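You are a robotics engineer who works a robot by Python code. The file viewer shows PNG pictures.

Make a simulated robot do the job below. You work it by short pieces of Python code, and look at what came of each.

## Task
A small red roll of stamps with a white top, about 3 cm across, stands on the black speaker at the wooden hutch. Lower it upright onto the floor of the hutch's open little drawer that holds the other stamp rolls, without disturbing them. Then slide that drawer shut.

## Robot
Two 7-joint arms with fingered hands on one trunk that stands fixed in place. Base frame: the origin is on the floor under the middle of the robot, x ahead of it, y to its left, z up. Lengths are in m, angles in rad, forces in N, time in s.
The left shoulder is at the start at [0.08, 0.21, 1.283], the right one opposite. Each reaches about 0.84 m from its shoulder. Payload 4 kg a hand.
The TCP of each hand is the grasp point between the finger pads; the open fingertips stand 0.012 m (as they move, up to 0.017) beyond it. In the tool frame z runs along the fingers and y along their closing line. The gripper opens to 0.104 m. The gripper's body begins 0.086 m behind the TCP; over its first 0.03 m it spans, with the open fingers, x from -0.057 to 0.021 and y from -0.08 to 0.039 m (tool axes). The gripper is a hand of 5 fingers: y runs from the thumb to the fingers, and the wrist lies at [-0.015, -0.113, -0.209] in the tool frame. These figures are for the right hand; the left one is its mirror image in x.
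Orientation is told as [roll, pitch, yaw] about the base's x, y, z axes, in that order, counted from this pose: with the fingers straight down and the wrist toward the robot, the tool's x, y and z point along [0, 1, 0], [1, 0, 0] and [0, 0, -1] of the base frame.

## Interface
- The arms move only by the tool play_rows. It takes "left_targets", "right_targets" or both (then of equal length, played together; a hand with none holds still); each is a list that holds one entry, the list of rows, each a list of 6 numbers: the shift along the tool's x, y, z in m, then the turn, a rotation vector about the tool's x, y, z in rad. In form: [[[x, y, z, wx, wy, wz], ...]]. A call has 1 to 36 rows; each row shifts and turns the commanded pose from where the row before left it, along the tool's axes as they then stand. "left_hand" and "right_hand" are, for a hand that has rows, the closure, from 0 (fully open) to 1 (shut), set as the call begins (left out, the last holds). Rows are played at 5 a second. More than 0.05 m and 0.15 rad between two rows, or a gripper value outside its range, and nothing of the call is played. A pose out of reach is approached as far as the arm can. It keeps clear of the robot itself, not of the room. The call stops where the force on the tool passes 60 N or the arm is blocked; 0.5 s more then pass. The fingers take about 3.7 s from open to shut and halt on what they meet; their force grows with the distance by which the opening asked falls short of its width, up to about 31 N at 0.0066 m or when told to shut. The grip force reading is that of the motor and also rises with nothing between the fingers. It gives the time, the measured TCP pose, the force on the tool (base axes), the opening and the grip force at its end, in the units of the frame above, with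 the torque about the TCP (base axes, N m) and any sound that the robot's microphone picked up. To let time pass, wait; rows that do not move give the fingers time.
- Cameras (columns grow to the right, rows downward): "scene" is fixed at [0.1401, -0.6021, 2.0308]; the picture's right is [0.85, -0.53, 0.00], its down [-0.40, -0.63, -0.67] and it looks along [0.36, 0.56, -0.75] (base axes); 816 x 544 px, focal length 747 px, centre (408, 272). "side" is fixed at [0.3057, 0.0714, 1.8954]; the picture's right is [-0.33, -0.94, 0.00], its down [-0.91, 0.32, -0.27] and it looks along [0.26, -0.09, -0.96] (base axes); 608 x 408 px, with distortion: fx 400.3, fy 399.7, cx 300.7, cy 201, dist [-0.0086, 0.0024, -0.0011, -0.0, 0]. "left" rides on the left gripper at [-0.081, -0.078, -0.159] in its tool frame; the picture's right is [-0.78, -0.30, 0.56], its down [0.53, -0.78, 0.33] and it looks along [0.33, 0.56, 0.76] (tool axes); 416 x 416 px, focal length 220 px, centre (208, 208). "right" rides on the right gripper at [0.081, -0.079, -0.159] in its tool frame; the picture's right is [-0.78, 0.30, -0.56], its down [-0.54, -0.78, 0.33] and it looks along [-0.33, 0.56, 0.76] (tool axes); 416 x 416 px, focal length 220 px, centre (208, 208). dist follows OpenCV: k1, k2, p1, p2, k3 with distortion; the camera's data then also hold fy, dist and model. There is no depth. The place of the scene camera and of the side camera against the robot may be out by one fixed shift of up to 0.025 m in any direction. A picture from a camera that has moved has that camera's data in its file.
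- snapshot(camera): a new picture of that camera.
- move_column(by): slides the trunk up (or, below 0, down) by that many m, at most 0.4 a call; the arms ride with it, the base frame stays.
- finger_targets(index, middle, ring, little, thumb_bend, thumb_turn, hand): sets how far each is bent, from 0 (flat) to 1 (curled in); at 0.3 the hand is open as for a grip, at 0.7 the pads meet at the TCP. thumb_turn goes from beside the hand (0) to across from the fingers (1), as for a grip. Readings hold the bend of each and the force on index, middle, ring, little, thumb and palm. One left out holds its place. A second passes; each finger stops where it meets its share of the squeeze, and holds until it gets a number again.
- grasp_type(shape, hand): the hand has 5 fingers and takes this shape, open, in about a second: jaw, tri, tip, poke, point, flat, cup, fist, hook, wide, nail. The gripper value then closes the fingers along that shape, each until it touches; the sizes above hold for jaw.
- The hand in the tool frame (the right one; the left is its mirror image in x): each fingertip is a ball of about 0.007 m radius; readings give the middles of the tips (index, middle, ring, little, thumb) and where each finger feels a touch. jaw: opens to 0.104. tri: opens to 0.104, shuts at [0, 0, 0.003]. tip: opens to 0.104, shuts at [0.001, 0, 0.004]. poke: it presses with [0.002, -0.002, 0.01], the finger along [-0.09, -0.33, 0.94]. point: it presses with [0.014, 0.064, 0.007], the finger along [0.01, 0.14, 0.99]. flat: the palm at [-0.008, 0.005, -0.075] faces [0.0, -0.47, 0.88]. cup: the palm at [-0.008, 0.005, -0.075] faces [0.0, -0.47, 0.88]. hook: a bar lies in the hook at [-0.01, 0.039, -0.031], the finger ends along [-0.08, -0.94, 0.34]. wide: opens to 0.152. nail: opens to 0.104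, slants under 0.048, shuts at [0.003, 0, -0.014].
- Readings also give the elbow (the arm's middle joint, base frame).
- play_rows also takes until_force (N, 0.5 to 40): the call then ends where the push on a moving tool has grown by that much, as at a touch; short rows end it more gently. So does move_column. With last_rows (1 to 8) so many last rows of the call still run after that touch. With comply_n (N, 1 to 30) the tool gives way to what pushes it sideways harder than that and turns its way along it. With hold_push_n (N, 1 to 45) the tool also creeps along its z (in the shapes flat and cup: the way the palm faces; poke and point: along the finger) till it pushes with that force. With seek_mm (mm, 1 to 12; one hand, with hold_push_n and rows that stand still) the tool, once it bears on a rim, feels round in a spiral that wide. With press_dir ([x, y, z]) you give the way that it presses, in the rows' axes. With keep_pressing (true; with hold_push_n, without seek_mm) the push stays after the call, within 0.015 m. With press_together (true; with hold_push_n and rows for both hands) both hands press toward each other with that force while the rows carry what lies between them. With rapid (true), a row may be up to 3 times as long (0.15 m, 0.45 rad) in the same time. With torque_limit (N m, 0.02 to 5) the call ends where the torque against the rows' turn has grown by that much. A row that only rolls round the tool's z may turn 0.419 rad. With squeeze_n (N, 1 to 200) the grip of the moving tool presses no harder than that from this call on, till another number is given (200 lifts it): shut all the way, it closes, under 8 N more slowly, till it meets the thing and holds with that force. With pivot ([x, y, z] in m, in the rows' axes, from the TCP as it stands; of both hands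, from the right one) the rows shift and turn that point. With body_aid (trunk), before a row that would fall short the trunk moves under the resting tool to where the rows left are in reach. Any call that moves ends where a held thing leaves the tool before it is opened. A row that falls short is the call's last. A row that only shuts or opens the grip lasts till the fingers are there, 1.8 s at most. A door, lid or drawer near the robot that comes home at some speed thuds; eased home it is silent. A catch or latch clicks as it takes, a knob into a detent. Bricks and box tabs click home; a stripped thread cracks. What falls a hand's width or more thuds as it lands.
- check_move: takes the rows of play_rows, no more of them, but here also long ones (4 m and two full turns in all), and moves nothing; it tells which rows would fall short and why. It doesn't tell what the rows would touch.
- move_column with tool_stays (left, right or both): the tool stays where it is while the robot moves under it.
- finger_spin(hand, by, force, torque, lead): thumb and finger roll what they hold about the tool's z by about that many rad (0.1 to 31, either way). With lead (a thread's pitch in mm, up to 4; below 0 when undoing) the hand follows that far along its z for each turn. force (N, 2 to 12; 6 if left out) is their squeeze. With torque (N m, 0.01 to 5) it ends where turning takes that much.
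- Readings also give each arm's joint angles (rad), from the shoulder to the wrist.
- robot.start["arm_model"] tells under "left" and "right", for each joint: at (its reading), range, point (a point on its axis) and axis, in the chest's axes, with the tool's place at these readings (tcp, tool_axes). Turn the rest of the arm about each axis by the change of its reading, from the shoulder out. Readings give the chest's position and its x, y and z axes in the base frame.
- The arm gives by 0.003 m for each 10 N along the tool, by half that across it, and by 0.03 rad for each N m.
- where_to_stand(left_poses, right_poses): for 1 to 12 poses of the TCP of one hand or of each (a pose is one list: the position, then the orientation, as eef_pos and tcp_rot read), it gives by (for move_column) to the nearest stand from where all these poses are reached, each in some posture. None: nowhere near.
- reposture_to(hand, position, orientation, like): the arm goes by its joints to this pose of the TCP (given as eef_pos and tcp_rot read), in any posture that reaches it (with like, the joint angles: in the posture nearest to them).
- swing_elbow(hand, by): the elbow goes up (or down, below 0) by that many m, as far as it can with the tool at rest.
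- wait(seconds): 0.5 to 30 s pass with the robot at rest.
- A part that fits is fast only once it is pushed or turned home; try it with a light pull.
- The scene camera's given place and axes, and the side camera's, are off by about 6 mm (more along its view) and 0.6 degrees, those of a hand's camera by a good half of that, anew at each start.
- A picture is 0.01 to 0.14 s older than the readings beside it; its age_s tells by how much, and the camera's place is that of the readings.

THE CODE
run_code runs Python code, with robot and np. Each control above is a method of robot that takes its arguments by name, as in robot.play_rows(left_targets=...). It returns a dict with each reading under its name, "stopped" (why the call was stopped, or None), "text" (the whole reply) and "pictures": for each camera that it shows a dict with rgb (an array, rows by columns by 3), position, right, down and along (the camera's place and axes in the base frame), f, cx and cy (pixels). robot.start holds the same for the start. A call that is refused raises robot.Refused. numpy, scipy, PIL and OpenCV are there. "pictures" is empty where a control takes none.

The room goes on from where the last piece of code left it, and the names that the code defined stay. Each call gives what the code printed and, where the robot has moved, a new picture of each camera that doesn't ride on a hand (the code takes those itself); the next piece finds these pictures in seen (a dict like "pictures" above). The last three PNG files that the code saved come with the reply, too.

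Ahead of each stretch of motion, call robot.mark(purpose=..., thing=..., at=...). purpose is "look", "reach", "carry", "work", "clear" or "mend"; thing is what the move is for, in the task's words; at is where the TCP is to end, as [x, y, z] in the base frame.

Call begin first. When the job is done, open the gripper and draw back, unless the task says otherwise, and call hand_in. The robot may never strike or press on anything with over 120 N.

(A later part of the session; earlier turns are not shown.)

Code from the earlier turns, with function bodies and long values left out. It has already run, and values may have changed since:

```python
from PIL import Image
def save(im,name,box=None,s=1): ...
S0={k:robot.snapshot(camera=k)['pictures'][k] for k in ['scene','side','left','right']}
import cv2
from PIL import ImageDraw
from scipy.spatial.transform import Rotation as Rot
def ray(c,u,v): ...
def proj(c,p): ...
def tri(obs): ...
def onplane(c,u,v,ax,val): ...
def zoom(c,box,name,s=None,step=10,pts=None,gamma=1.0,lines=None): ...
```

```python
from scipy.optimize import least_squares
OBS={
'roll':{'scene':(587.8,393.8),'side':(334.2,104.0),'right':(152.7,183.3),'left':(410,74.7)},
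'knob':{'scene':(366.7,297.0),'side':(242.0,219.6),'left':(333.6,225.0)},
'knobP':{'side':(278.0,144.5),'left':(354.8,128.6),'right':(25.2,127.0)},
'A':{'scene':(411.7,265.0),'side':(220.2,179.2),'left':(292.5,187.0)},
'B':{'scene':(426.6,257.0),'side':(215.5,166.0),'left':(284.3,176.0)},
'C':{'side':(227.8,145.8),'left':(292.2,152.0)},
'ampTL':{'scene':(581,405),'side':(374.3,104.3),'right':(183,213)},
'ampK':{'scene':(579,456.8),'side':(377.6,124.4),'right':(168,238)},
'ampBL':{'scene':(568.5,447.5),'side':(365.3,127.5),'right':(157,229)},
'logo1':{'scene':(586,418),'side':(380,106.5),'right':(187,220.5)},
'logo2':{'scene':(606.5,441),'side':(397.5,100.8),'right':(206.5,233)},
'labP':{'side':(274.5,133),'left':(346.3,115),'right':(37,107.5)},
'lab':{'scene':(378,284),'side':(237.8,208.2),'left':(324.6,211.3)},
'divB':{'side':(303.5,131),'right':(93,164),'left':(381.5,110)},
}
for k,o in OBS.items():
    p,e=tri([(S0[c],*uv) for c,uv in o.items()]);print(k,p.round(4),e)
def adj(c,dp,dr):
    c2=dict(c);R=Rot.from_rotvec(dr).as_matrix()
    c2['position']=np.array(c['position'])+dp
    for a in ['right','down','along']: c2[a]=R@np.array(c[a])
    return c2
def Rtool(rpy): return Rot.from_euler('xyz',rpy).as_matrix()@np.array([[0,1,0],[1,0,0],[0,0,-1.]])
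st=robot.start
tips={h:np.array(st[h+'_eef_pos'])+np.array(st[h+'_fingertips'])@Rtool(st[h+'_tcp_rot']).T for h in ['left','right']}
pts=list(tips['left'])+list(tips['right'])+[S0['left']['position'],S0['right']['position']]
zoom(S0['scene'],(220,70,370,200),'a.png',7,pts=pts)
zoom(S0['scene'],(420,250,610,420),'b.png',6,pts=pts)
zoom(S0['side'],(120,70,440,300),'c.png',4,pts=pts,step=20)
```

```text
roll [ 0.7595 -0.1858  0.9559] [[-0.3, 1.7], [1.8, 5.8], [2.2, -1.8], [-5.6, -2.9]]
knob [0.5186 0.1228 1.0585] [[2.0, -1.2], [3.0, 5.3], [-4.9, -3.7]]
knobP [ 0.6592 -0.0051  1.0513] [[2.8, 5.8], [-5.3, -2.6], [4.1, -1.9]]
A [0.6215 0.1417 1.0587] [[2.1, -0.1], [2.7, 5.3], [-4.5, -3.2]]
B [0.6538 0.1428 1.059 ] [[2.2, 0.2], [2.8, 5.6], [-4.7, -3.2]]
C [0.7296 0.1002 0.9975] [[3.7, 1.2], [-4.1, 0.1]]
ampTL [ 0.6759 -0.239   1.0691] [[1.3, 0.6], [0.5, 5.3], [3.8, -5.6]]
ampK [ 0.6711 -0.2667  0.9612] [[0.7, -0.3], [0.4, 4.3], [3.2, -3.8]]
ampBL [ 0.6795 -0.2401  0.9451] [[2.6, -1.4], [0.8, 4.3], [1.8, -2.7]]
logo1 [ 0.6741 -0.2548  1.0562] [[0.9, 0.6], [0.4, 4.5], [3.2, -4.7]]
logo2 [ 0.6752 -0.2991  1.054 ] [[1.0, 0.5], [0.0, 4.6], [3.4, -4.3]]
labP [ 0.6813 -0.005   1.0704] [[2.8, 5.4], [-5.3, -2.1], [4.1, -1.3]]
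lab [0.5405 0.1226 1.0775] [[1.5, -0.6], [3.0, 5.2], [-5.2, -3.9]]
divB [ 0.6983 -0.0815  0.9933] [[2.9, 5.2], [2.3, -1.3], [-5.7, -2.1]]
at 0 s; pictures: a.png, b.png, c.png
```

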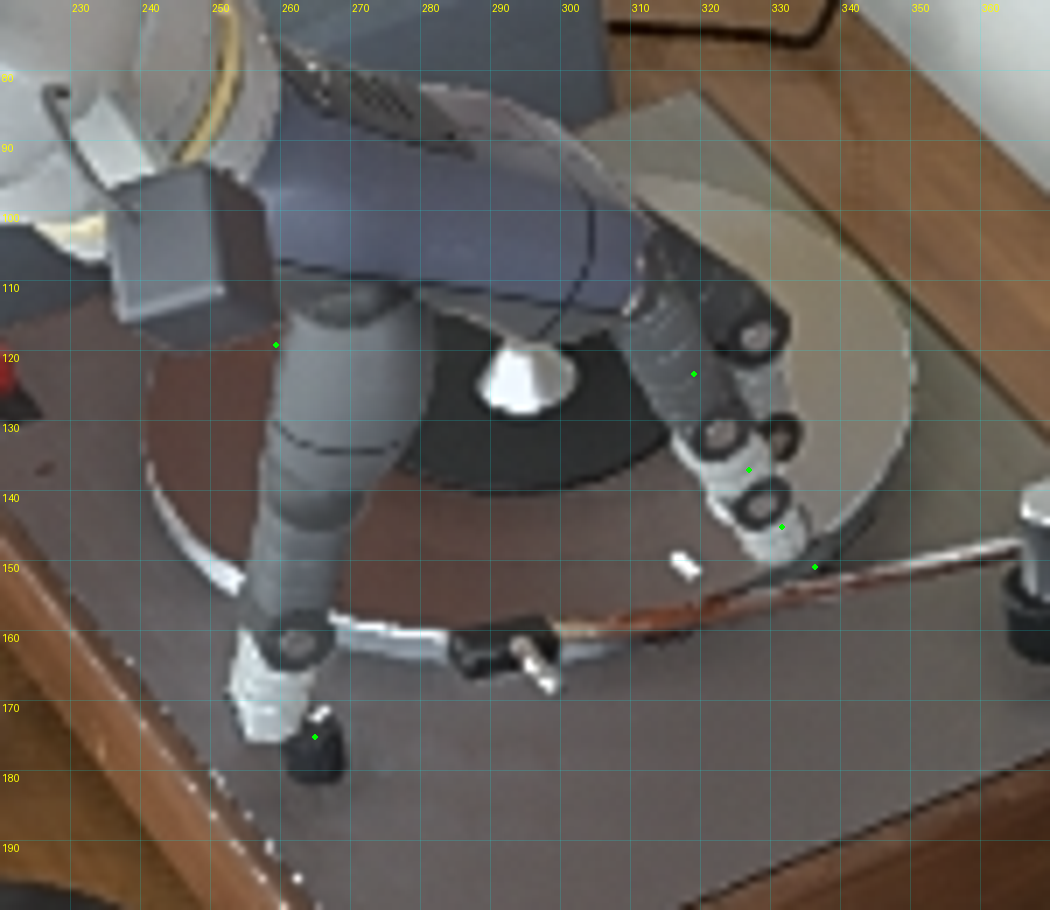

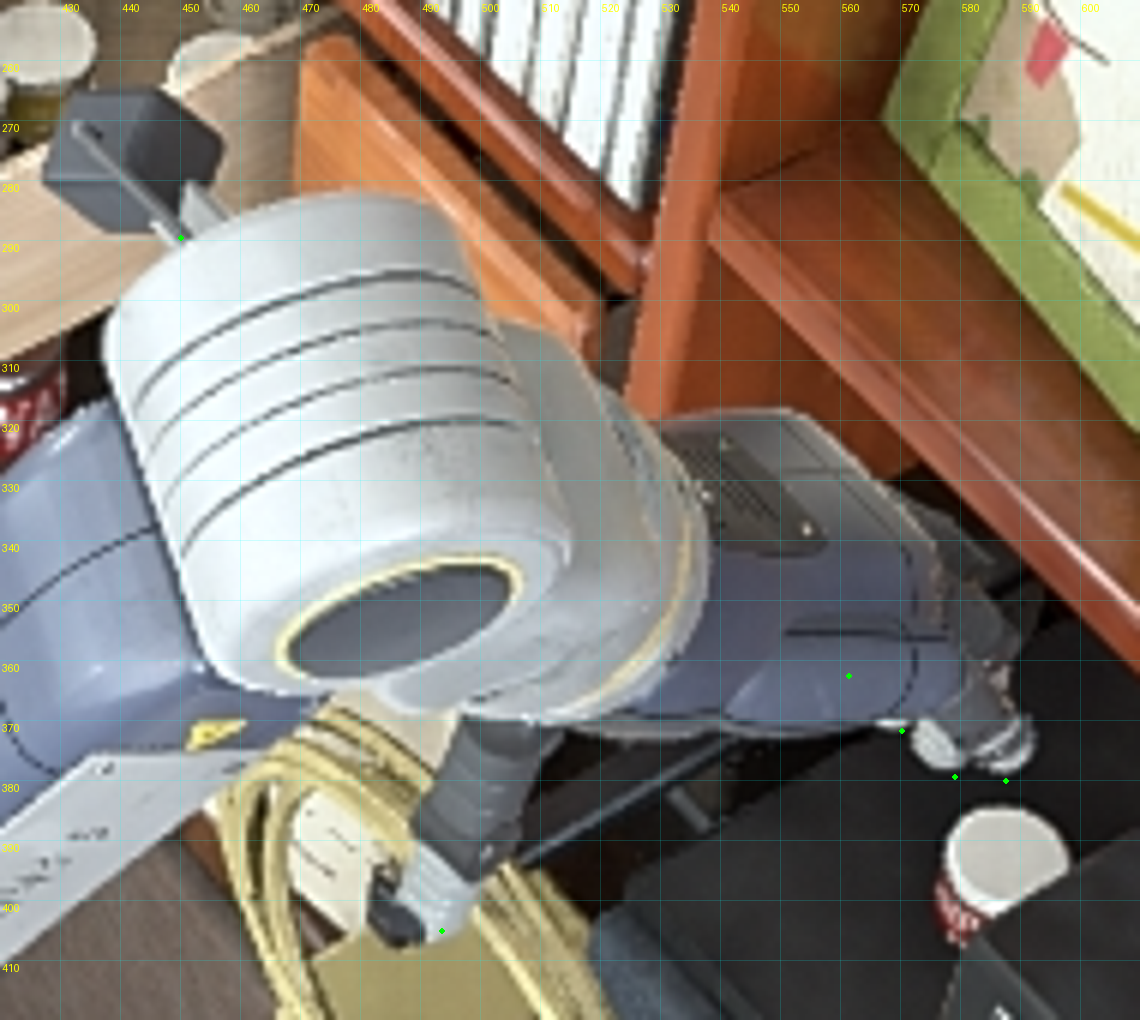

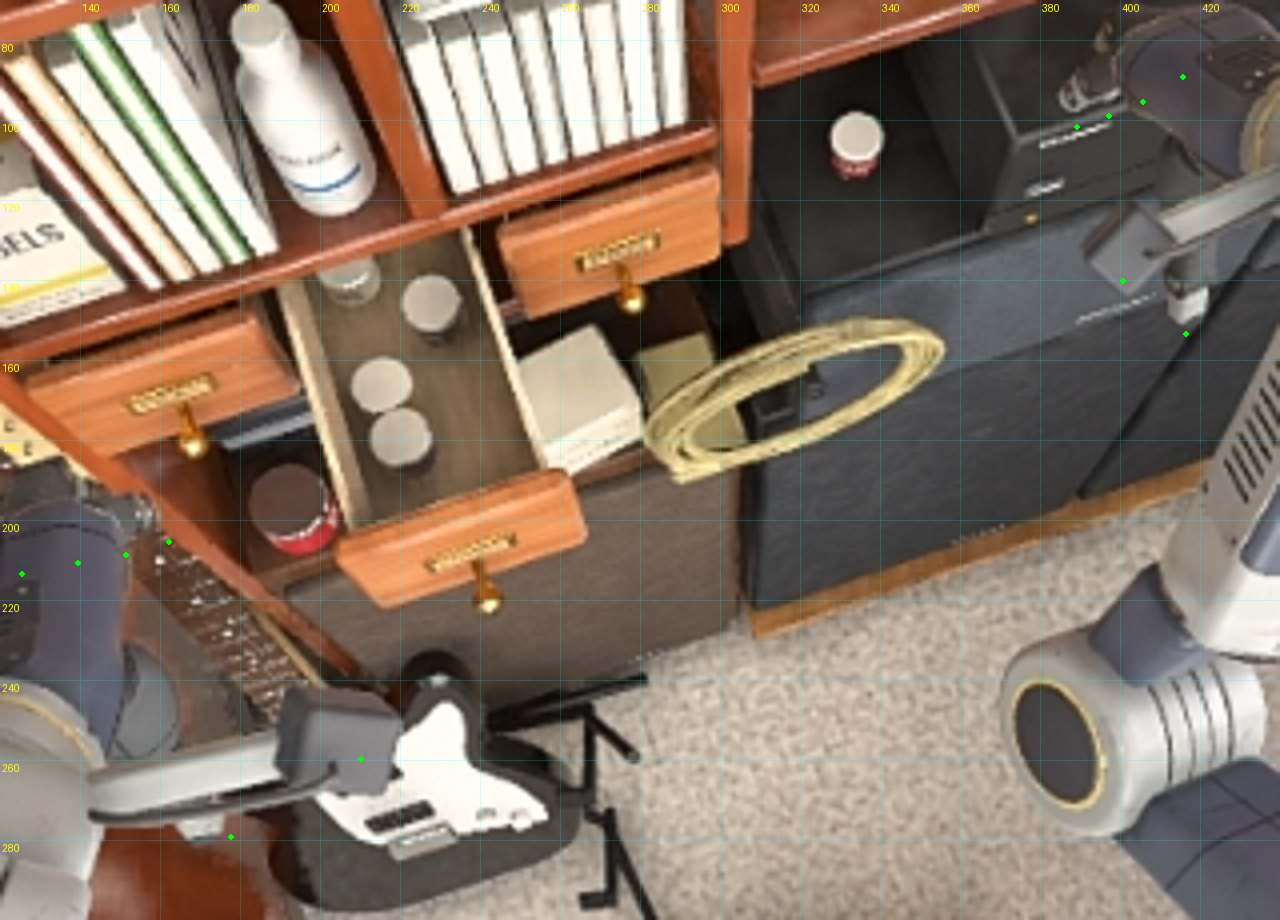

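```python
KNOWN=[('scene',tips['left'][0],(330.5,146.3)),('scene',tips['left'][4],(258,171.8)),('scene',tips['right'][0],(587.5,373.5)),('scene',tips['right'][1],(577.5,373.5)),('scene',tips['right'][4],(491,401.5)),
('side',tips['right'][0],(388,94.5)),('side',tips['right'][4],(416,147)),('side',tips['left'][0],(155,198.5)),('side',tips['left'][4],(170.5,275.5))]
cams=['scene','side','left','right']
names=list(OBS)
def unpack(x):
    sh=x[:3];C={}
    for i,c in enumerate(cams):
        d=x[3+6*i:9+6*i]
        C[c]=adj(S0[c],d[:3]+(sh if i<2 else 0),d[3:])
    return C,{n:x[27+3*i:30+3*i] for i,n in enumerate(names)}
def res(x):
    C,Pn=unpack(x);r=list(x[:3]/0.013)
    for i,c in enumerate(cams):
        d=x[3+6*i:9+6*i];k=1 if i<2 else 0.55
        r+=list(d[:3]/(0.005*k))+list(d[3:]/(0.008*k))
    for n in names:
        for c,uv in OBS[n].items(): r+=list((proj(C[c],Pn[n])-uv)/0.6)
    for c,p,uv in KNOWN: r+=list((proj(C[c],p)-uv)/1.3)
    return np.array(r)
x0=np.concatenate([np.zeros(27)]+[tri([(S0[c],*uv) for c,uv in OBS[n].items()])[0] for n in names])
sol=least_squares(res,x0)
C0,PN=unpack(sol.x)
print(sol.cost,len(sol.fun),sol.x[:3].round(4));print(sol.x[3:27].reshape(4,6).round(4))
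for n in names: print(n,PN[n].round(4),[(c,(proj(C0[c],PN[n])-uv).round(1).tolist()) for c,uv in OBS[n].items()])
for c,p,uv in KNOWN: print(c,(proj(C0[c],p)-uv).round(1))
zoom(C0['right'],(140,160,300,360),'a.png',5,pts=pts[5:10])
zoom(C0['left'],(140,160,300,360),'b.png',5,pts=pts[0:5])
```

```text
192.59520840496467 129 [ 0.0059  0.0104 -0.0316]
[[ 0.0043  0.0093 -0.012   0.0106 -0.0031 -0.0047]
 [-0.0034 -0.0077  0.0073 -0.0068  0.0121 -0.0029]
 [ 0.0043 -0.0001  0.0014 -0.0024 -0.0067  0.0019]
 [ 0.0001  0.0028  0.006   0.0004  0.0013  0.0044]]
roll [ 0.7444 -0.1782  0.9743] [('scene', [-0.1, 0.4]), ('side', [-0.4, 0.2]), ('right', [-0.1, -0.2]), ('left', [-0.1, -0.5])]
knob [0.5154 0.1197 1.0644] [('scene', [0.2, -0.1]), ('side', [0.1, 0.2]), ('left', [-0.0, 0.1])]
knobP [ 0.6487 -0.004   1.0653] [('side', [0.2, 0.1]), ('left', [-0.1, 0.0]), ('right', [0.0, -0.1])]
A [0.6135 0.1374 1.0677] [('scene', [0.1, -0.1]), ('side', [-0.2, 0.1]), ('left', [0.3, 0.0])]
B [0.6441 0.1382 1.069 ] [('scene', [0.2, -0.0]), ('side', [-0.1, 0.3]), ('left', [0.0, -0.2])]
C [0.68   0.1    1.0704] [('side', [-0.2, -0.0]), ('left', [0.2, 0.0])]
ampTL [ 0.6597 -0.2307  1.0839] [('scene', [-0.1, 0.3]), ('side', [0.2, 0.9]), ('right', [0.5, -0.9])]
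ampK [ 0.6551 -0.2568  0.9811] [('scene', [-0.3, 0.2]), ('side', [-0.4, 0.0]), ('right', [0.5, -0.1])]
ampBL [ 0.6623 -0.2314  0.9662] [('scene', [1.1, -0.7]), ('side', [0.1, 0.2]), ('right', [-1.0, 1.2])]
logo1 [ 0.6581 -0.2458  1.0718] [('scene', [-0.2, 0.2]), ('side', [0.0, -0.1]), ('right', [0.2, -0.3])]
logo2 [ 0.6589 -0.2877  1.0699] [('scene', [-0.0, 0.0]), ('side', [-0.5, 0.2]), ('right', [0.4, 0.1])]
labP [ 0.6695 -0.0039  1.0848] [('side', [0.2, -0.5]), ('left', [0.0, 0.2]), ('right', [-0.1, 0.0])]
lab [0.5365 0.1193 1.0831] [('scene', [-0.2, 0.1]), ('side', [0.2, -0.1]), ('left', [-0.2, -0.2])]
divB [ 0.686  -0.0781  1.0105] [('side', [0.6, -0.6]), ('right', [-0.4, 0.2]), ('left', [-0.3, 0.1])]
scene [ 2.8 -0.5]
scene [ 0.9 -0.8]
scene [-16.9  -9. ]
scene [2.5 0.5]
scene [8.8 8. ]
side [ 1.5 -2.4]
side [ 1.5 -1.4]
side [-1.   0.1]
side [ 0.  -0.2]
at 0 s; pictures: a.png, b.png
```

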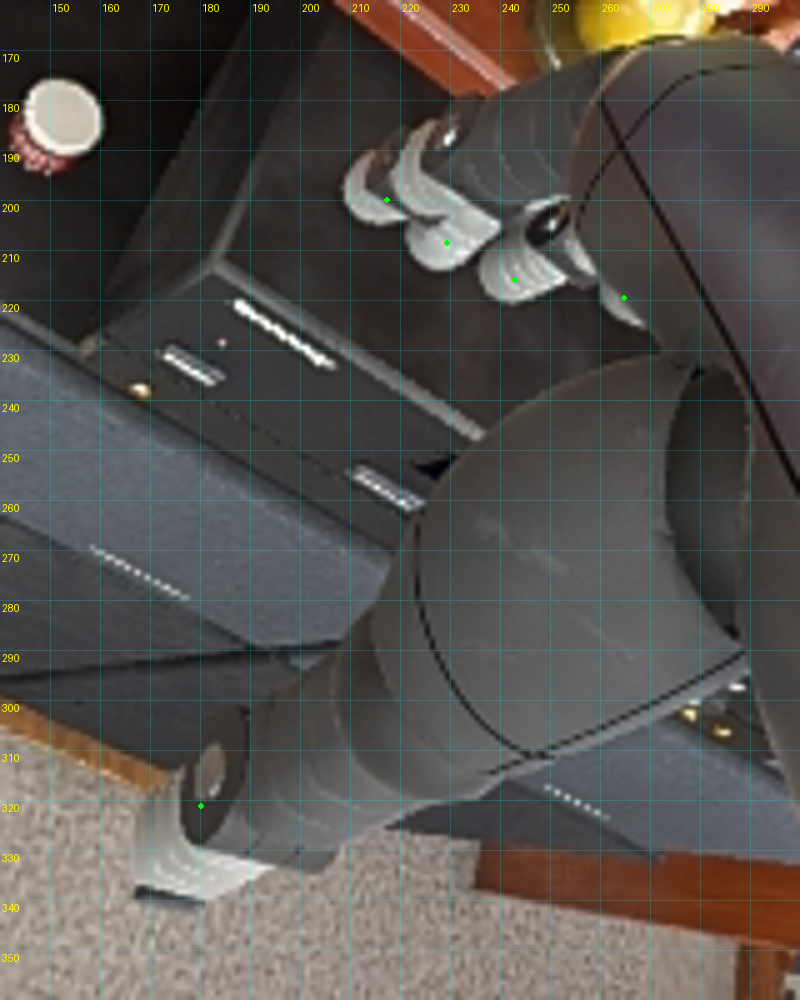

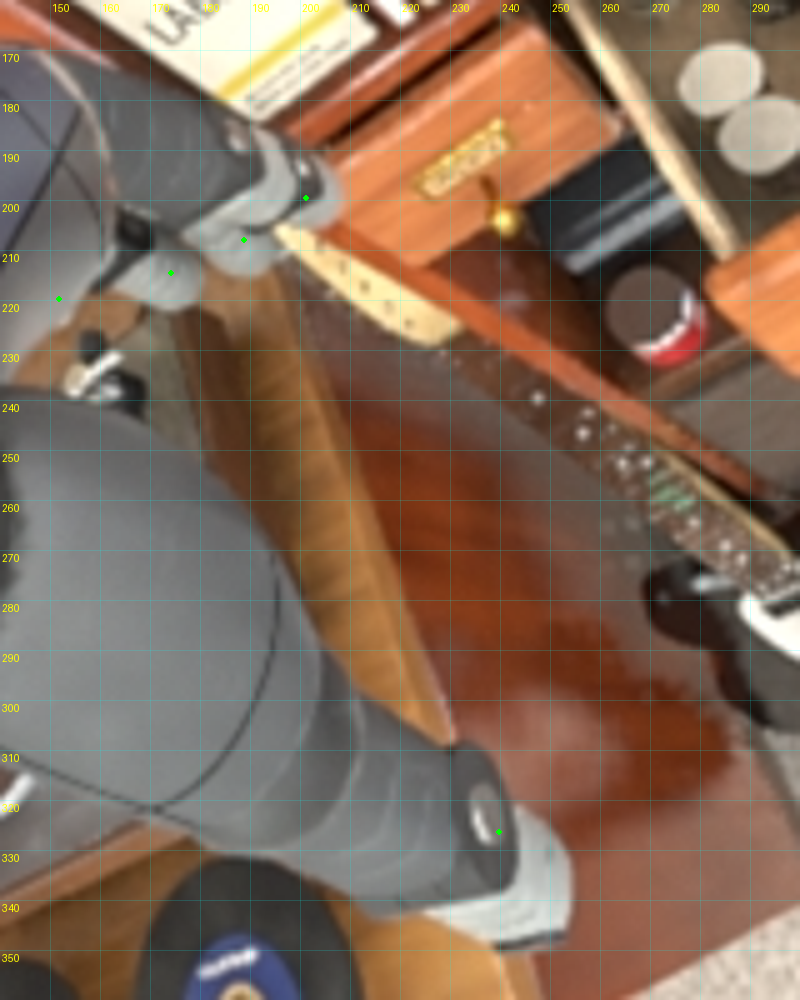

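```python
for p in tips['right']: print(proj(S0['scene'],p))
KNOWN=[('scene',tips['left'][0],(330.5,146.3)),('scene',tips['left'][4],(258,171.8)),('scene',tips['right'][3],(587.5,373.5)),('scene',tips['right'][2],(577,373.5)),('scene',tips['right'][4],(490,400)),
('side',tips['right'][0],(388,94.5)),('side',tips['right'][4],(416,147)),('side',tips['left'][0],(155,198.5)),('side',tips['left'][4],(170.5,275.5)),
('right',tips['right'][0],(216,198)),('right',tips['right'][1],(228,207)),('right',tips['right'][2],(242,214)),('left',tips['left'][0],(201.5,198.5)),('left',tips['left'][1],(189,208)),('left',tips['left'][2],(174.5,215.5))]
sol=least_squares(res,x0)
C0,PN=unpack(sol.x)
print(sol.cost,len(sol.fun),sol.x[:3].round(4));print(sol.x[3:27].reshape(4,6).round(4))
for n in names: print(n,PN[n].round(4),[(c,(proj(C0[c],PN[n])-uv).round(1).tolist()) for c,uv in OBS[n].items()])
for c,p,uv in KNOWN: print(c,(proj(C0[c],p)-uv).round(1))
cov=np.linalg.inv(sol.jac.T@sol.jac);print(np.sqrt(np.diag(cov))[27:39].round(4))
```

```text
[561.5655623  362.70676419]
[570.35185876 371.82998713]
[579.10063487 379.55383908]
[587.6237909 380.1735582]
[493.60377437 405.22966934]
22.150981016245403 141 [ 0.0002 -0.0033 -0.0153]
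[[ 0.0023 -0.0003 -0.0016  0.0072  0.0021 -0.0088]
 [-0.0022 -0.0002 -0.0006  0.0003  0.0078 -0.0009]
 [ 0.0061  0.0001 -0.0006  0.0029 -0.0057  0.0041]
 [ 0.0024 -0.0004  0.002  -0.0034 -0.0003  0.0001]]
roll [ 0.7612 -0.1878  0.9487] [('scene', [-0.3, -0.1]), ('side', [0.1, -0.0]), ('right', [0.5, 0.4]), ('left', [-0.4, -0.0])]
knob [0.5211 0.1214 1.0475] [('scene', [0.2, -0.1]), ('side', [0.1, 0.2]), ('left', [-0.0, 0.1])]
knobP [ 0.657  -0.0051  1.0521] [('side', [-0.0, 0.4]), ('left', [-0.0, -0.1]), ('right', [0.1, -0.1])]
A [0.6236 0.1399 1.0496] [('scene', [0.0, -0.0]), ('side', [-0.3, -0.1]), ('left', [0.3, 0.1])]
B [0.6555 0.1408 1.0505] [('scene', [0.0, 0.0]), ('side', [-0.1, 0.1]), ('left', [0.1, -0.1])]
C [0.6912 0.1014 1.0544] [('side', [-0.2, -0.1]), ('left', [0.2, 0.0])]
ampTL [ 0.6735 -0.2419  1.0616] [('scene', [-0.3, 0.4]), ('side', [0.0, 0.6]), ('right', [0.5, -0.8])]
ampK [ 0.6687 -0.2694  0.9529] [('scene', [-0.3, 0.2]), ('side', [-0.2, 0.1]), ('right', [0.4, -0.3])]
ampBL [ 0.6765 -0.2427  0.937 ] [('scene', [1.1, -0.7]), ('side', [0.2, 0.3]), ('right', [-0.9, 1.0])]
logo1 [ 0.6718 -0.2577  1.0489] [('scene', [-0.4, 0.3]), ('side', [0.0, -0.3]), ('right', [0.1, -0.3])]
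logo2 [ 0.6723 -0.3018  1.0473] [('scene', [-0.2, 0.1]), ('side', [-0.1, -0.1]), ('right', [0.1, -0.1])]
labP [ 0.6783 -0.0051  1.0722] [('side', [-0.1, -0.2]), ('left', [0.1, 0.1]), ('right', [-0.1, 0.0])]
lab [0.543  0.121  1.0669] [('scene', [-0.3, 0.2]), ('side', [0.1, -0.1]), ('left', [-0.2, -0.2])]
divB [ 0.6964 -0.0814  0.9938] [('side', [0.6, -0.4]), ('right', [-0.3, 0.1]), ('left', [-0.3, 0.0])]
scene [-0.  -0.2]
scene [ 0.5 -0.8]
scene [-1. -0.]
scene [ 0.9 -0.3]
scene [ 1.6 -0.1]
side [ 0.1 -0.6]
side [-0.4 -0.2]
side [-0.1  0.8]
side [ 0.4 -0.8]
right [-0.5  0. ]
right [-0.1 -0.2]
right [-0.3  0.5]
left [0.1 0.8]
left [ 0.2 -0.2]
left [-0.1 -1.1]
[0.0023 0.0013 0.0033 0.0014 0.0012 0.003  0.0018 0.0011 0.0028 0.0019
 0.0013 0.0033]
at 0 s; pictures: none, as the robot has not moved
```

```python
def line_tri(obs,ax):
    # line parallel to base axis ax; obs list of (cam,[(u,v),...])
    oth=[i for i in range(3) if i!=ax];A=[];b=[]
    for c,uvs in obs:
        for uv in uvs:
            o,d=ray(C0[c] if isinstance(c,str) else c,*uv);o=o[oth];d=d[oth];n=np.array([-d[1],d[0]]);n/=np.linalg.norm(n)
            A.append(n);b.append(n@o)
    A=np.array(A);b=np.array(b);p=np.linalg.lstsq(A,b,rcond=None)[0]
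    return p.round(4),(A@p-b).round(4)
def T(**o): 
    p,e=tri([(C0[c],*uv) for c,uv in o.items()]);return p.round(4),e
print('shelf top hl',line_tri([('scene',[(600,347),(660,404)]),('side',[(309,87),(400,60.5)]),('right',[(140,98),(240,177)])],1))
print('shelf low',line_tri([('scene',[(537,290),(660,413)]),('side',[(308,92.3),(410,62.5)]),('right',[(126,97),(231,179)])],1))
print('spk top front',line_tri([('scene',[(526,398),(568,446)]),('side',[(322,143),(364,128)]),('right',[(103,198),(156,230)])],1))
print('spk top left',line_tri([('scene',[(525,396),(565,372)]),('side',[(320.5,141),(310,115)]),('right',[(101,196),(158,124)])],0))
print('coil R',T(scene=(525,472),side=(356,157),right=(121,245)))
print('coil L',T(scene=(458,383),side=(281,178),right=(18,196),left=(360,182)))
print('coil kink',T(scene=(466,422),side=(289.5,190),left=(366,195)))
print('brk end',T(side=(323,165),right=(69,219)))
print('brk',line_tri([('scene',[(507,393),(542,374)]),('right',[(88,204),(125,160)]),('side',[(309,119),(319,149)])],0))
print('dr left wall top',line_tri([('scene',[(375,247.5),(420,226)]),('side',[(192,150),(207,198)]),('left',[(253,160),(284,208)])],0))
print('dr right wall top',line_tri([('scene',[(407,285),(425,276),(460,259)]),('side',[(237,129),(254,184)]),('left',[(301,131),(344,174)])],0))
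print('dr right wall bottom',line_tri([('scene',[(405,317.5),(438,301)])],0), onplane(C0['scene'],405,317.5,1,0.068))
print('dr floor left edge',line_tri([('scene',[(392,266),(450,236)]),('side',[(197,141),(213,198)])],0))
print('dr floor right edge',[onplane(C0['left'],*uv,1,0.074).round(4) for uv in [(290,131),(333,180)]])
print('front top hl',line_tri([('scene',[(372,257),(396,287)]),('side',[(220,204.5),(250,193.5)]),('left',[(300,208),(350,180)])],1))
print('front top back',line_tri([('scene',[(373,248),(403,284)]),('side',[(206,203.5),(256,187)]),('left',[(283,213),(348,173.5)])],1))
print('front bottom',line_tri([('scene',[(362,283),(396,324)]),('side',[(217,222),(266,205.5)]),('left',[(300,235.5),(360,203)])],1))
print('front TL',T(scene=(361,245),side=(204,209),left=(281.5,218)),'TR',T(scene=(399.5,289.5),side=(262,190),left=(356.5,177.5)))
print('cubby shelf hl',line_tri([('scene',[(440,205.5),(485,252)]),('side',[(180,140),(290,104.5)]),('left',[(245,153),(370,63)]),('right',[(55,65),(100,101)])],1))
print('cubby shelf low',line_tri([('scene',[(440,215),(478,251.5)]),('side',[(180,144.5),(290,109.7)]),('left',[(245,157.5),(370,68)]),('right',[(45,65),(98,108)])],1))
print('PINS hl',line_tri([('side',[(250,128),(290,115)]),('left',[(315,114),(370,78)]),('right',[(20,68),(85,112)])],1))
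print('PINS TR',T(side=(298,113),left=(377,73.5),right=(88,114),scene=(517,303)))
print('upper shelf front', line_tri([('scene',[(400,50),(700,353)]),('side',[(55,97),(400,-2+0)]),('left',[(86,119),(200,3)])],1))
```

```text
shelf top hl (array([0.6985, 1.1747]), array([ 0.0023,  0.0001, -0.0027,  0.0008,  0.0004, -0.0009]))
shelf low (array([0.6927, 1.1682]), array([-0.0005, -0.    , -0.0018,  0.0022,  0.0003, -0.0001]))
spk top front (array([0.6765, 0.936 ]), array([ 0.0005,  0.0007,  0.0021, -0.001 , -0.0018, -0.0004]))
spk top left (array([-0.1219,  0.9234]), array([ 0.0012,  0.0007,  0.0015,  0.001 , -0.0046,  0.0003]))
coil R (array([ 0.634 , -0.2092,  0.8524]), [[4.5, -3.1], [-0.9, 1.5], [-0.4, 3.0]])
coil L (array([0.6392, 0.0015, 0.8513]), [[1.7, -2.9], [0.7, 3.1], [4.2, -2.3], [1.2, 1.3]])
coil kink (array([ 0.6489, -0.0183,  0.7223]), [[0.5, -0.2], [-0.8, -0.4], [1.2, 0.5]])
brk end (array([ 0.6099, -0.1013,  0.9537]), [[0.3, 0.6], [0.5, -0.9]])
brk (array([-0.1111,  0.9411]), array([-0.0011,  0.001 , -0.0019,  0.0022,  0.002 , -0.0022]))
dr left wall top (array([0.1726, 1.0966]), array([ 0.0007, -0.0007, -0.0004,  0.0005, -0.0009,  0.0008]))
dr right wall top (array([0.0706, 1.0972]), array([ 0.0003,  0.    ,  0.0001,  0.0009, -0.0023, -0.0015,  0.0026]))
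dr right wall bottom (array([-0.6057,  2.0139]), array([0., 0.])) [0.56328584 0.068      1.01901428]
dr floor left edge (array([0.1655, 1.042 ]), array([ 0.0021, -0.0021,  0.0015, -0.0016]))
dr floor right edge [array([0.7687, 0.074 , 1.0219]), array([0.6018, 0.074 , 1.0294])]
front top hl (array([0.5541, 1.0979]), array([ 0.0006,  0.0021,  0.0011, -0.0009, -0.0022, -0.0007]))
front top back (array([0.5619, 1.1048]), array([-0.0005,  0.0004, -0.0001,  0.0001,  0.0008, -0.0006]))
front bottom (array([0.5414, 1.021 ]), array([ 0.0007, -0.0007, -0.    , -0.    ,  0.0002, -0.0002]))
front TL (array([0.5517, 0.1829, 1.1056]), [[1.3, -1.0], [0.0, 0.2], [0.8, 1.2]]) TR (array([0.5499, 0.0613, 1.1072]), [[0.2, -0.1], [0.3, 0.5], [-0.5, -0.3]])
cubby shelf hl (array([0.7032, 1.1249]), array([-0.0006,  0.0005,  0.0007, -0.0008, -0.0003,  0.0033, -0.0026,
       -0.0003]))
cubby shelf low (array([0.6905, 1.1283]), array([ 0.0019, -0.0008, -0.0004, -0.0004, -0.0004,  0.0025, -0.0031,
        0.0007]))
PINS hl (array([0.6886, 1.109 ]), array([ 0.0001, -0.0005, -0.0034,  0.0015,  0.0021,  0.0002]))
PINS TR (array([ 0.6875, -0.063 ,  1.1092]), [[-0.1, 0.2], [-0.9, -0.5], [1.5, 1.6], [-1.0, -0.4]])
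upper shelf front (array([0.6841, 1.3697]), array([-0.0124,  0.0266, -0.0098, -0.0051, -0.0034,  0.0042]))
at 0 s; pictures: none, as the robot has not moved
```

```python
robot.mark(purpose='reach',thing='red roll of stamps',at=[0.761,-0.188,0.944])
r=robot.grasp_type(shape='tip',hand='right')
print(r['text'])
S1={k:robot.snapshot(camera=k)['pictures'][k] for k in ['scene','side','left','right']}
XC=sol.x[:27].copy()
Rt0={h:Rtool(st[h+'_tcp_rot']) for h in ['left','right']}
def corr(name,c,rd=None):
    i=cams.index(name);d=XC[3+6*i:9+6*i]
    if i<2: return adj(c,d[:3]+XC[:3],d[3:])
    B0=np.array([S0[name][a] for a in ['right','down','along']]).T;B=np.array([c[a] for a in ['right','down','along']]).T
    M=B@B0.T
    return adj(c,M@d[:3],M@d[3:])
C1={k:corr(k,v) for k,v in S1.items()}
def tipsw(r,h='right'): return np.array(r[h+'_eef_pos'])+np.array(r[h+'_fingertips'])@Rtool(r[h+'_tcp_rot']).T
r1=r
zoom(C1['scene'],(420,250,610,420),'a.png',6,pts=tipsw(r))
zoom(C1['side'],(370,50,540,170),'b.png',7,pts=tipsw(r))
zoom(C1['right'],(140,140,416,416),'c.png',4,pts=tipsw(r),gamma=0.7,step=20)
```

```text
time_s: 0.9
left_eef_pos: [0.4695, 0.227, 1.3034]
left_tcp_rot: [-0.001, 0.002, -0.001]
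left_wrist_force: [-0.2, -0.6, -0.6]
left_torque: [0.0, 0.03, -0.02]
left_finger_gap: 0.1038
left_finger_force: 0.1
left_shape: jaw
left_bend: [0.3, 0.3, 0.3, 0.3, 0.3, 0.97]
left_finger forces: [0.0, 0.0, 0.0, 0.0, 0.0, 0.1]
left_fingertips: [[-0.0058, 0.0583, 0.0031], [0.011, 0.0591, 0.0037], [0.0281, 0.0604, 0.0], [0.0432, 0.0564, -0.0183], [-0.0007, -0.0588, 0.0019]]
left_joint angles: [0.789, 1.658, -0.679, 1.73, 1.244, -2.016, 0.723]
left_elbow: [0.2829, 0.4331, 1.2933]
right_eef_pos: [0.565, -0.2278, 1.2037]
right_tcp_rot: [-0.001, 0.002, -0.001]
right_wrist_force: [0.4, 0.3, 0.1]
right_torque: [0.01, 0.0, -0.01]
right_finger_gap: 0.1031
right_finger_force: 0.0
right_shape: tip
right_bend: [0.31, 0.9, 0.92, 0.92, 0.3, 0.97]
right_finger forces: [0.0, 0.0, 0.0, 0.0, 0.0, 0.1]
right_fingertips: [[0.0008, 0.0577, 0.0029], [-0.009, -0.0026, -0.0433], [-0.0242, -0.0076, -0.0504], [-0.0371, -0.0088, -0.055], [0.0003, -0.0593, 0.002]]
right_joint angles: [-0.213, 1.175, 0.407, 1.588, -0.363, -2.018, -0.358]
right_elbow: [0.3412, -0.1437, 1.1517]
trunk travel left (down, up): [-0.658, 0.182]
chest position: [0.0036, 0.0012, 1.2827]
chest axes: [[1.0, 0.0001, -0.0029], [-0.0001, 1.0, -0.0006], [0.0029, 0.0006, 1.0]]
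at 1 s; pictures: scene, side, a.png, b.png, c.png
```

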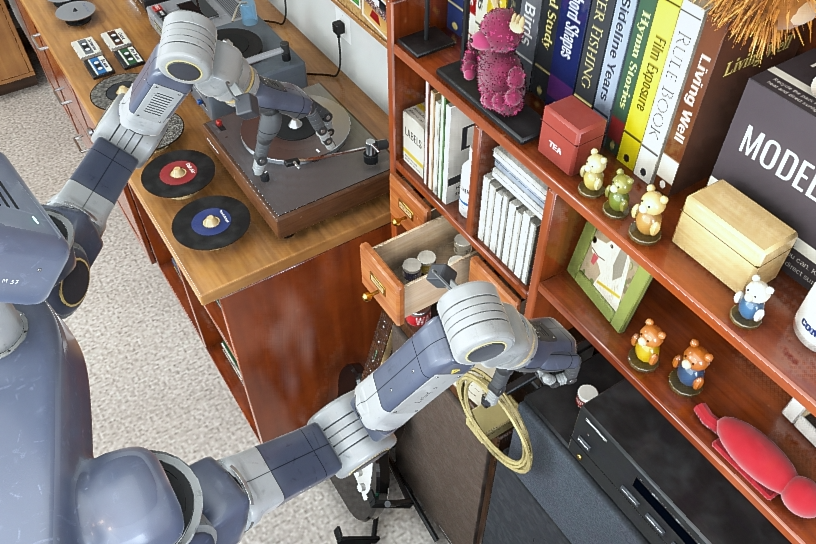

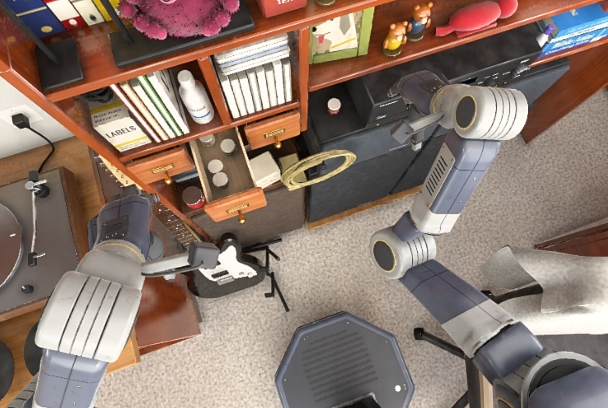

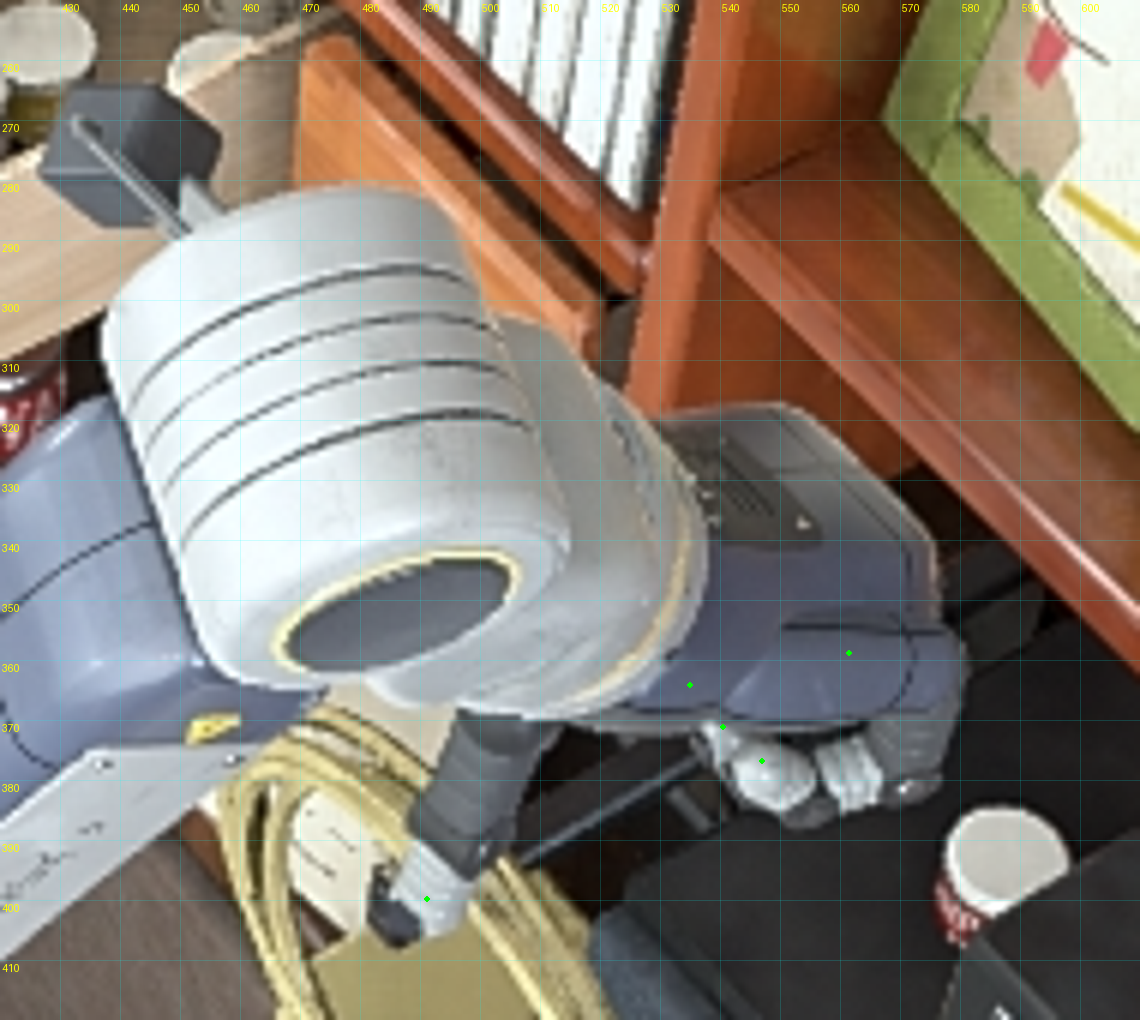

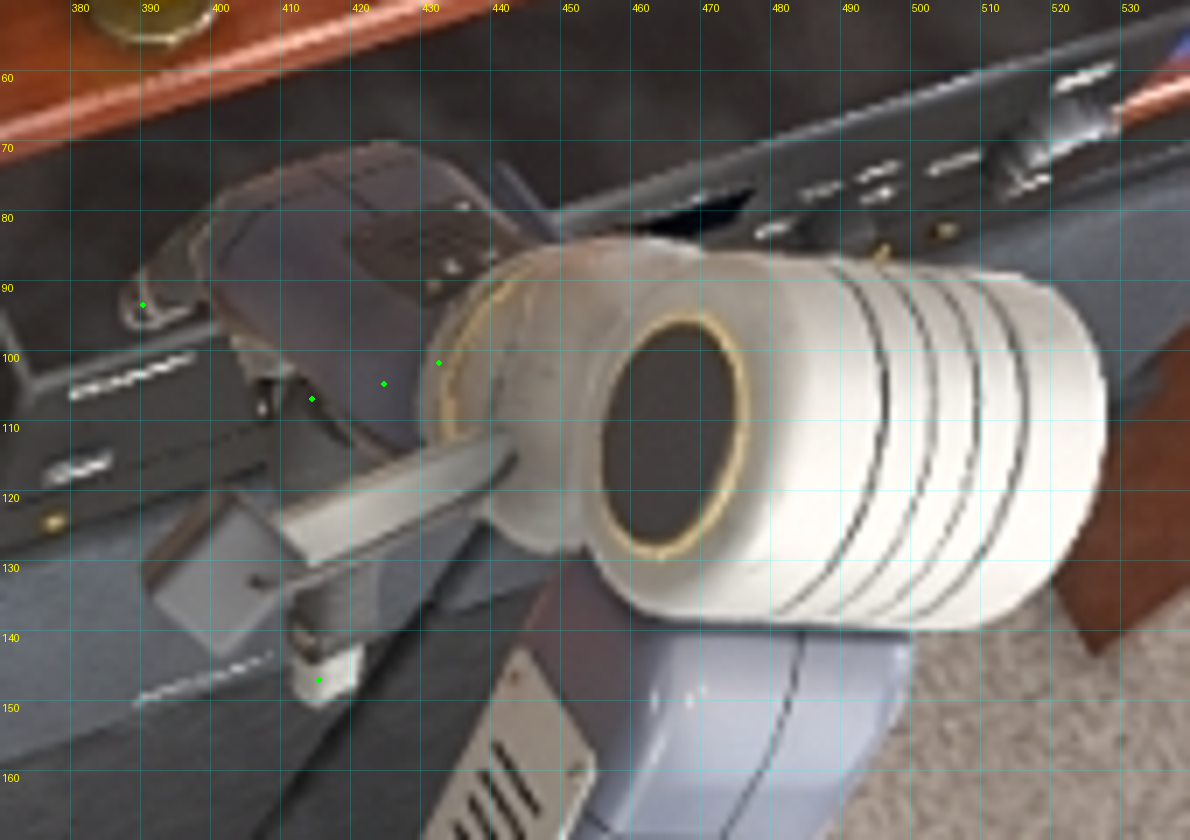

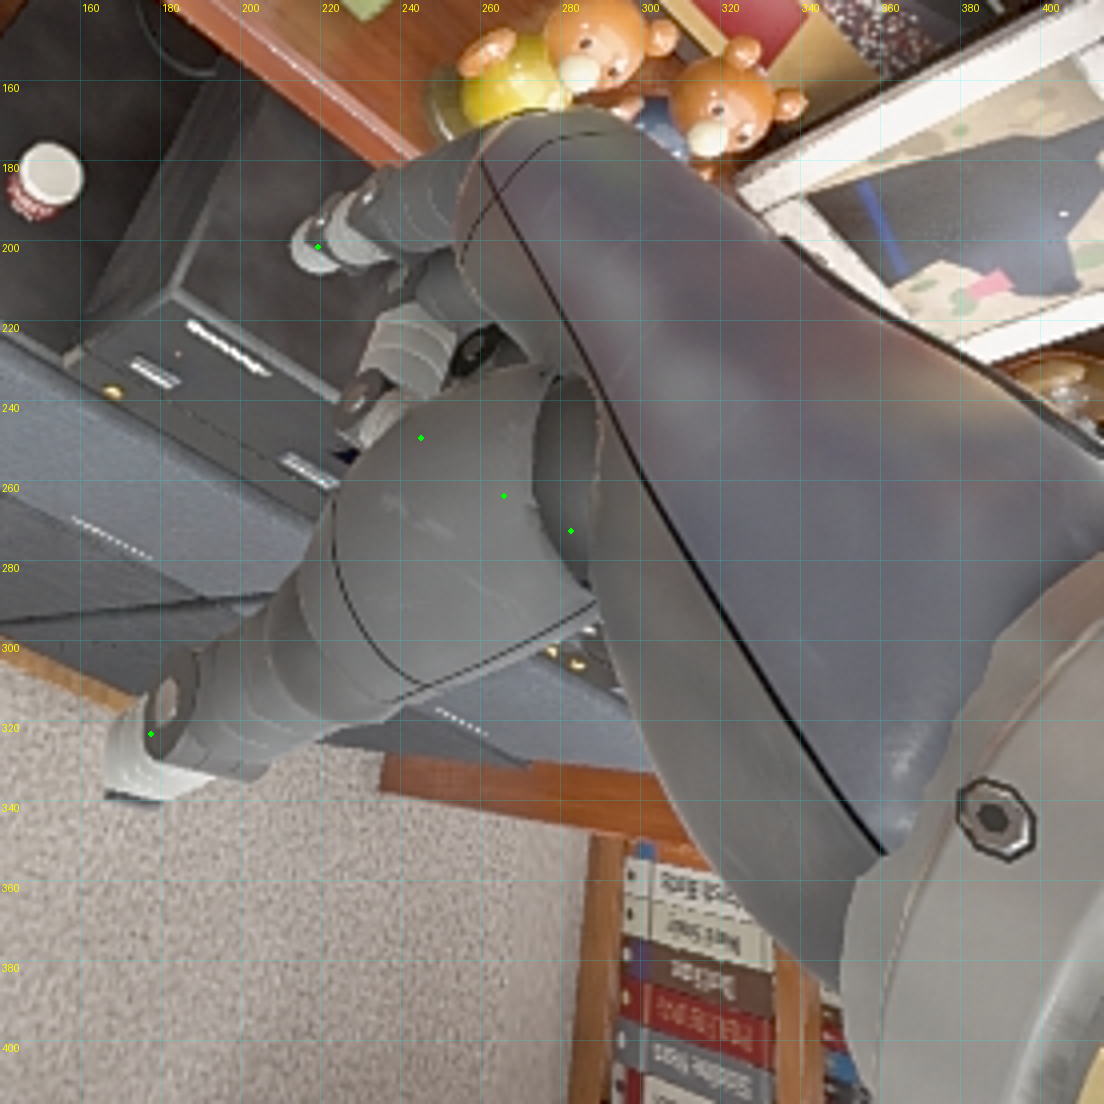

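```python
def totool(c,r,h='right'):
    R=Rtool(r[h+'_tcp_rot']);p=np.array(r[h+'_eef_pos']);c2=dict(c)
    c2['position']=R.T@(c['position']-p)
    for a in ['right','down','along']: c2[a]=R.T@c[a]
    if h=='left':
        for a in ['position','right','down','along']: c2[a]=c2[a]*[-1,1,1]
    return c2
TR={k:totool(C1[k],r1) for k in C1};TL={k:totool(C1[k],r1,'left') for k in C1}
for n,c,uv,x in [('little PIP',TR['scene'],(571,381),-0.051),('little DIP',TR['scene'],(553,385.5),-0.046),('mid PIP',TR['right'],(258,228),-0.002),('mid DIP',TR['right'],(229,240),-0.002),('idx PIP',TR['right'],(231,189),0.015),('idx DIP',TR['right'],(220,195),0.011),('th IP',TR['right'],(182,314),0.011),
  ('L idx PIP',TL['scene'],(322.5,132),0.017),('L idx DIP',TL['scene'],(329,142),0.015),('L th IP',TL['scene'],(262,161.5),0.011),('L th base',TL['scene'],(269,112),0.003),('L th MCP',TL['scene'],(265,141),0.003),('L idx MCP',TL['scene'],(308,108),0.012)]:
    print(n,onplane(c,*uv,0,x).round(4))
print('thIP',tri([(TR['right'],182,314),(TL['scene'],262,161.5),(TR['side'],413,141)]))
print('idxPIP',tri([(TL['left'],187,187),(TL['scene'],322.5,132)]))
print('idxDIP',tri([(TL['left'],200,193),(TL['scene'],329,142)]))
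print('cam',tri([(TR['scene'],442,275.5),(TR['side'],402,131),(TL['scene'],248,107),(TL['side'],204,256)]))
print('wrist caps',tri([(TR['side'],466,112),(TL['scene'],183,71)]),onplane(TR['scene'],486.5,352,1,-0.113))
zoom(C1['scene'],(140,0,350,190),'a.png',6,gamma=0.8)
zoom(C1['side'],(20,170,240,380),'b.png',5,gamma=0.8)
```

```text
little PIP [-0.051   0.0201 -0.0402]
little DIP [-0.046  -0.005  -0.0446]
mid PIP [-0.002   0.0068 -0.0604]
mid DIP [-0.002   0.0051 -0.0297]
idx PIP [ 0.015   0.0426 -0.0377]
idx DIP [ 0.011   0.051  -0.0138]
th IP [ 0.011  -0.0557 -0.0205]
L idx PIP [ 0.017   0.0442 -0.0356]
L idx DIP [ 0.015   0.0539 -0.0118]
L th IP [ 0.011  -0.0529 -0.0195]
L th base [ 0.003  -0.0269 -0.0903]
L th MCP [ 0.003  -0.0401 -0.0457]
L idx MCP [ 0.012   0.0282 -0.081 ]
thIP (array([ 0.00986925, -0.05389415, -0.01898078]), [[1.3, -2.3], [-0.9, 0.1], [-0.3, 0.4]])
idxPIP (array([ 0.01805917,  0.04399899, -0.03717434]), [[0.8, 0.5], [0.2, -0.5]])
idxDIP (array([ 0.01457382,  0.05406875, -0.011409  ]), [[-0.1, -0.0], [0.0, 0.0]])
cam (array([ 0.08453629, -0.08269321, -0.16914729]), [[0.2, -0.0], [-1.2, 0.5], [-0.6, -0.3], [-1.0, -0.0]])
wrist caps (array([ 0.00712776, -0.11350054, -0.19876636]), [[4.0, 12.1], [11.3, -7.4]]) [-0.03904862 -0.113      -0.18559097]
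at 1 s; pictures: a.png, b.png
```

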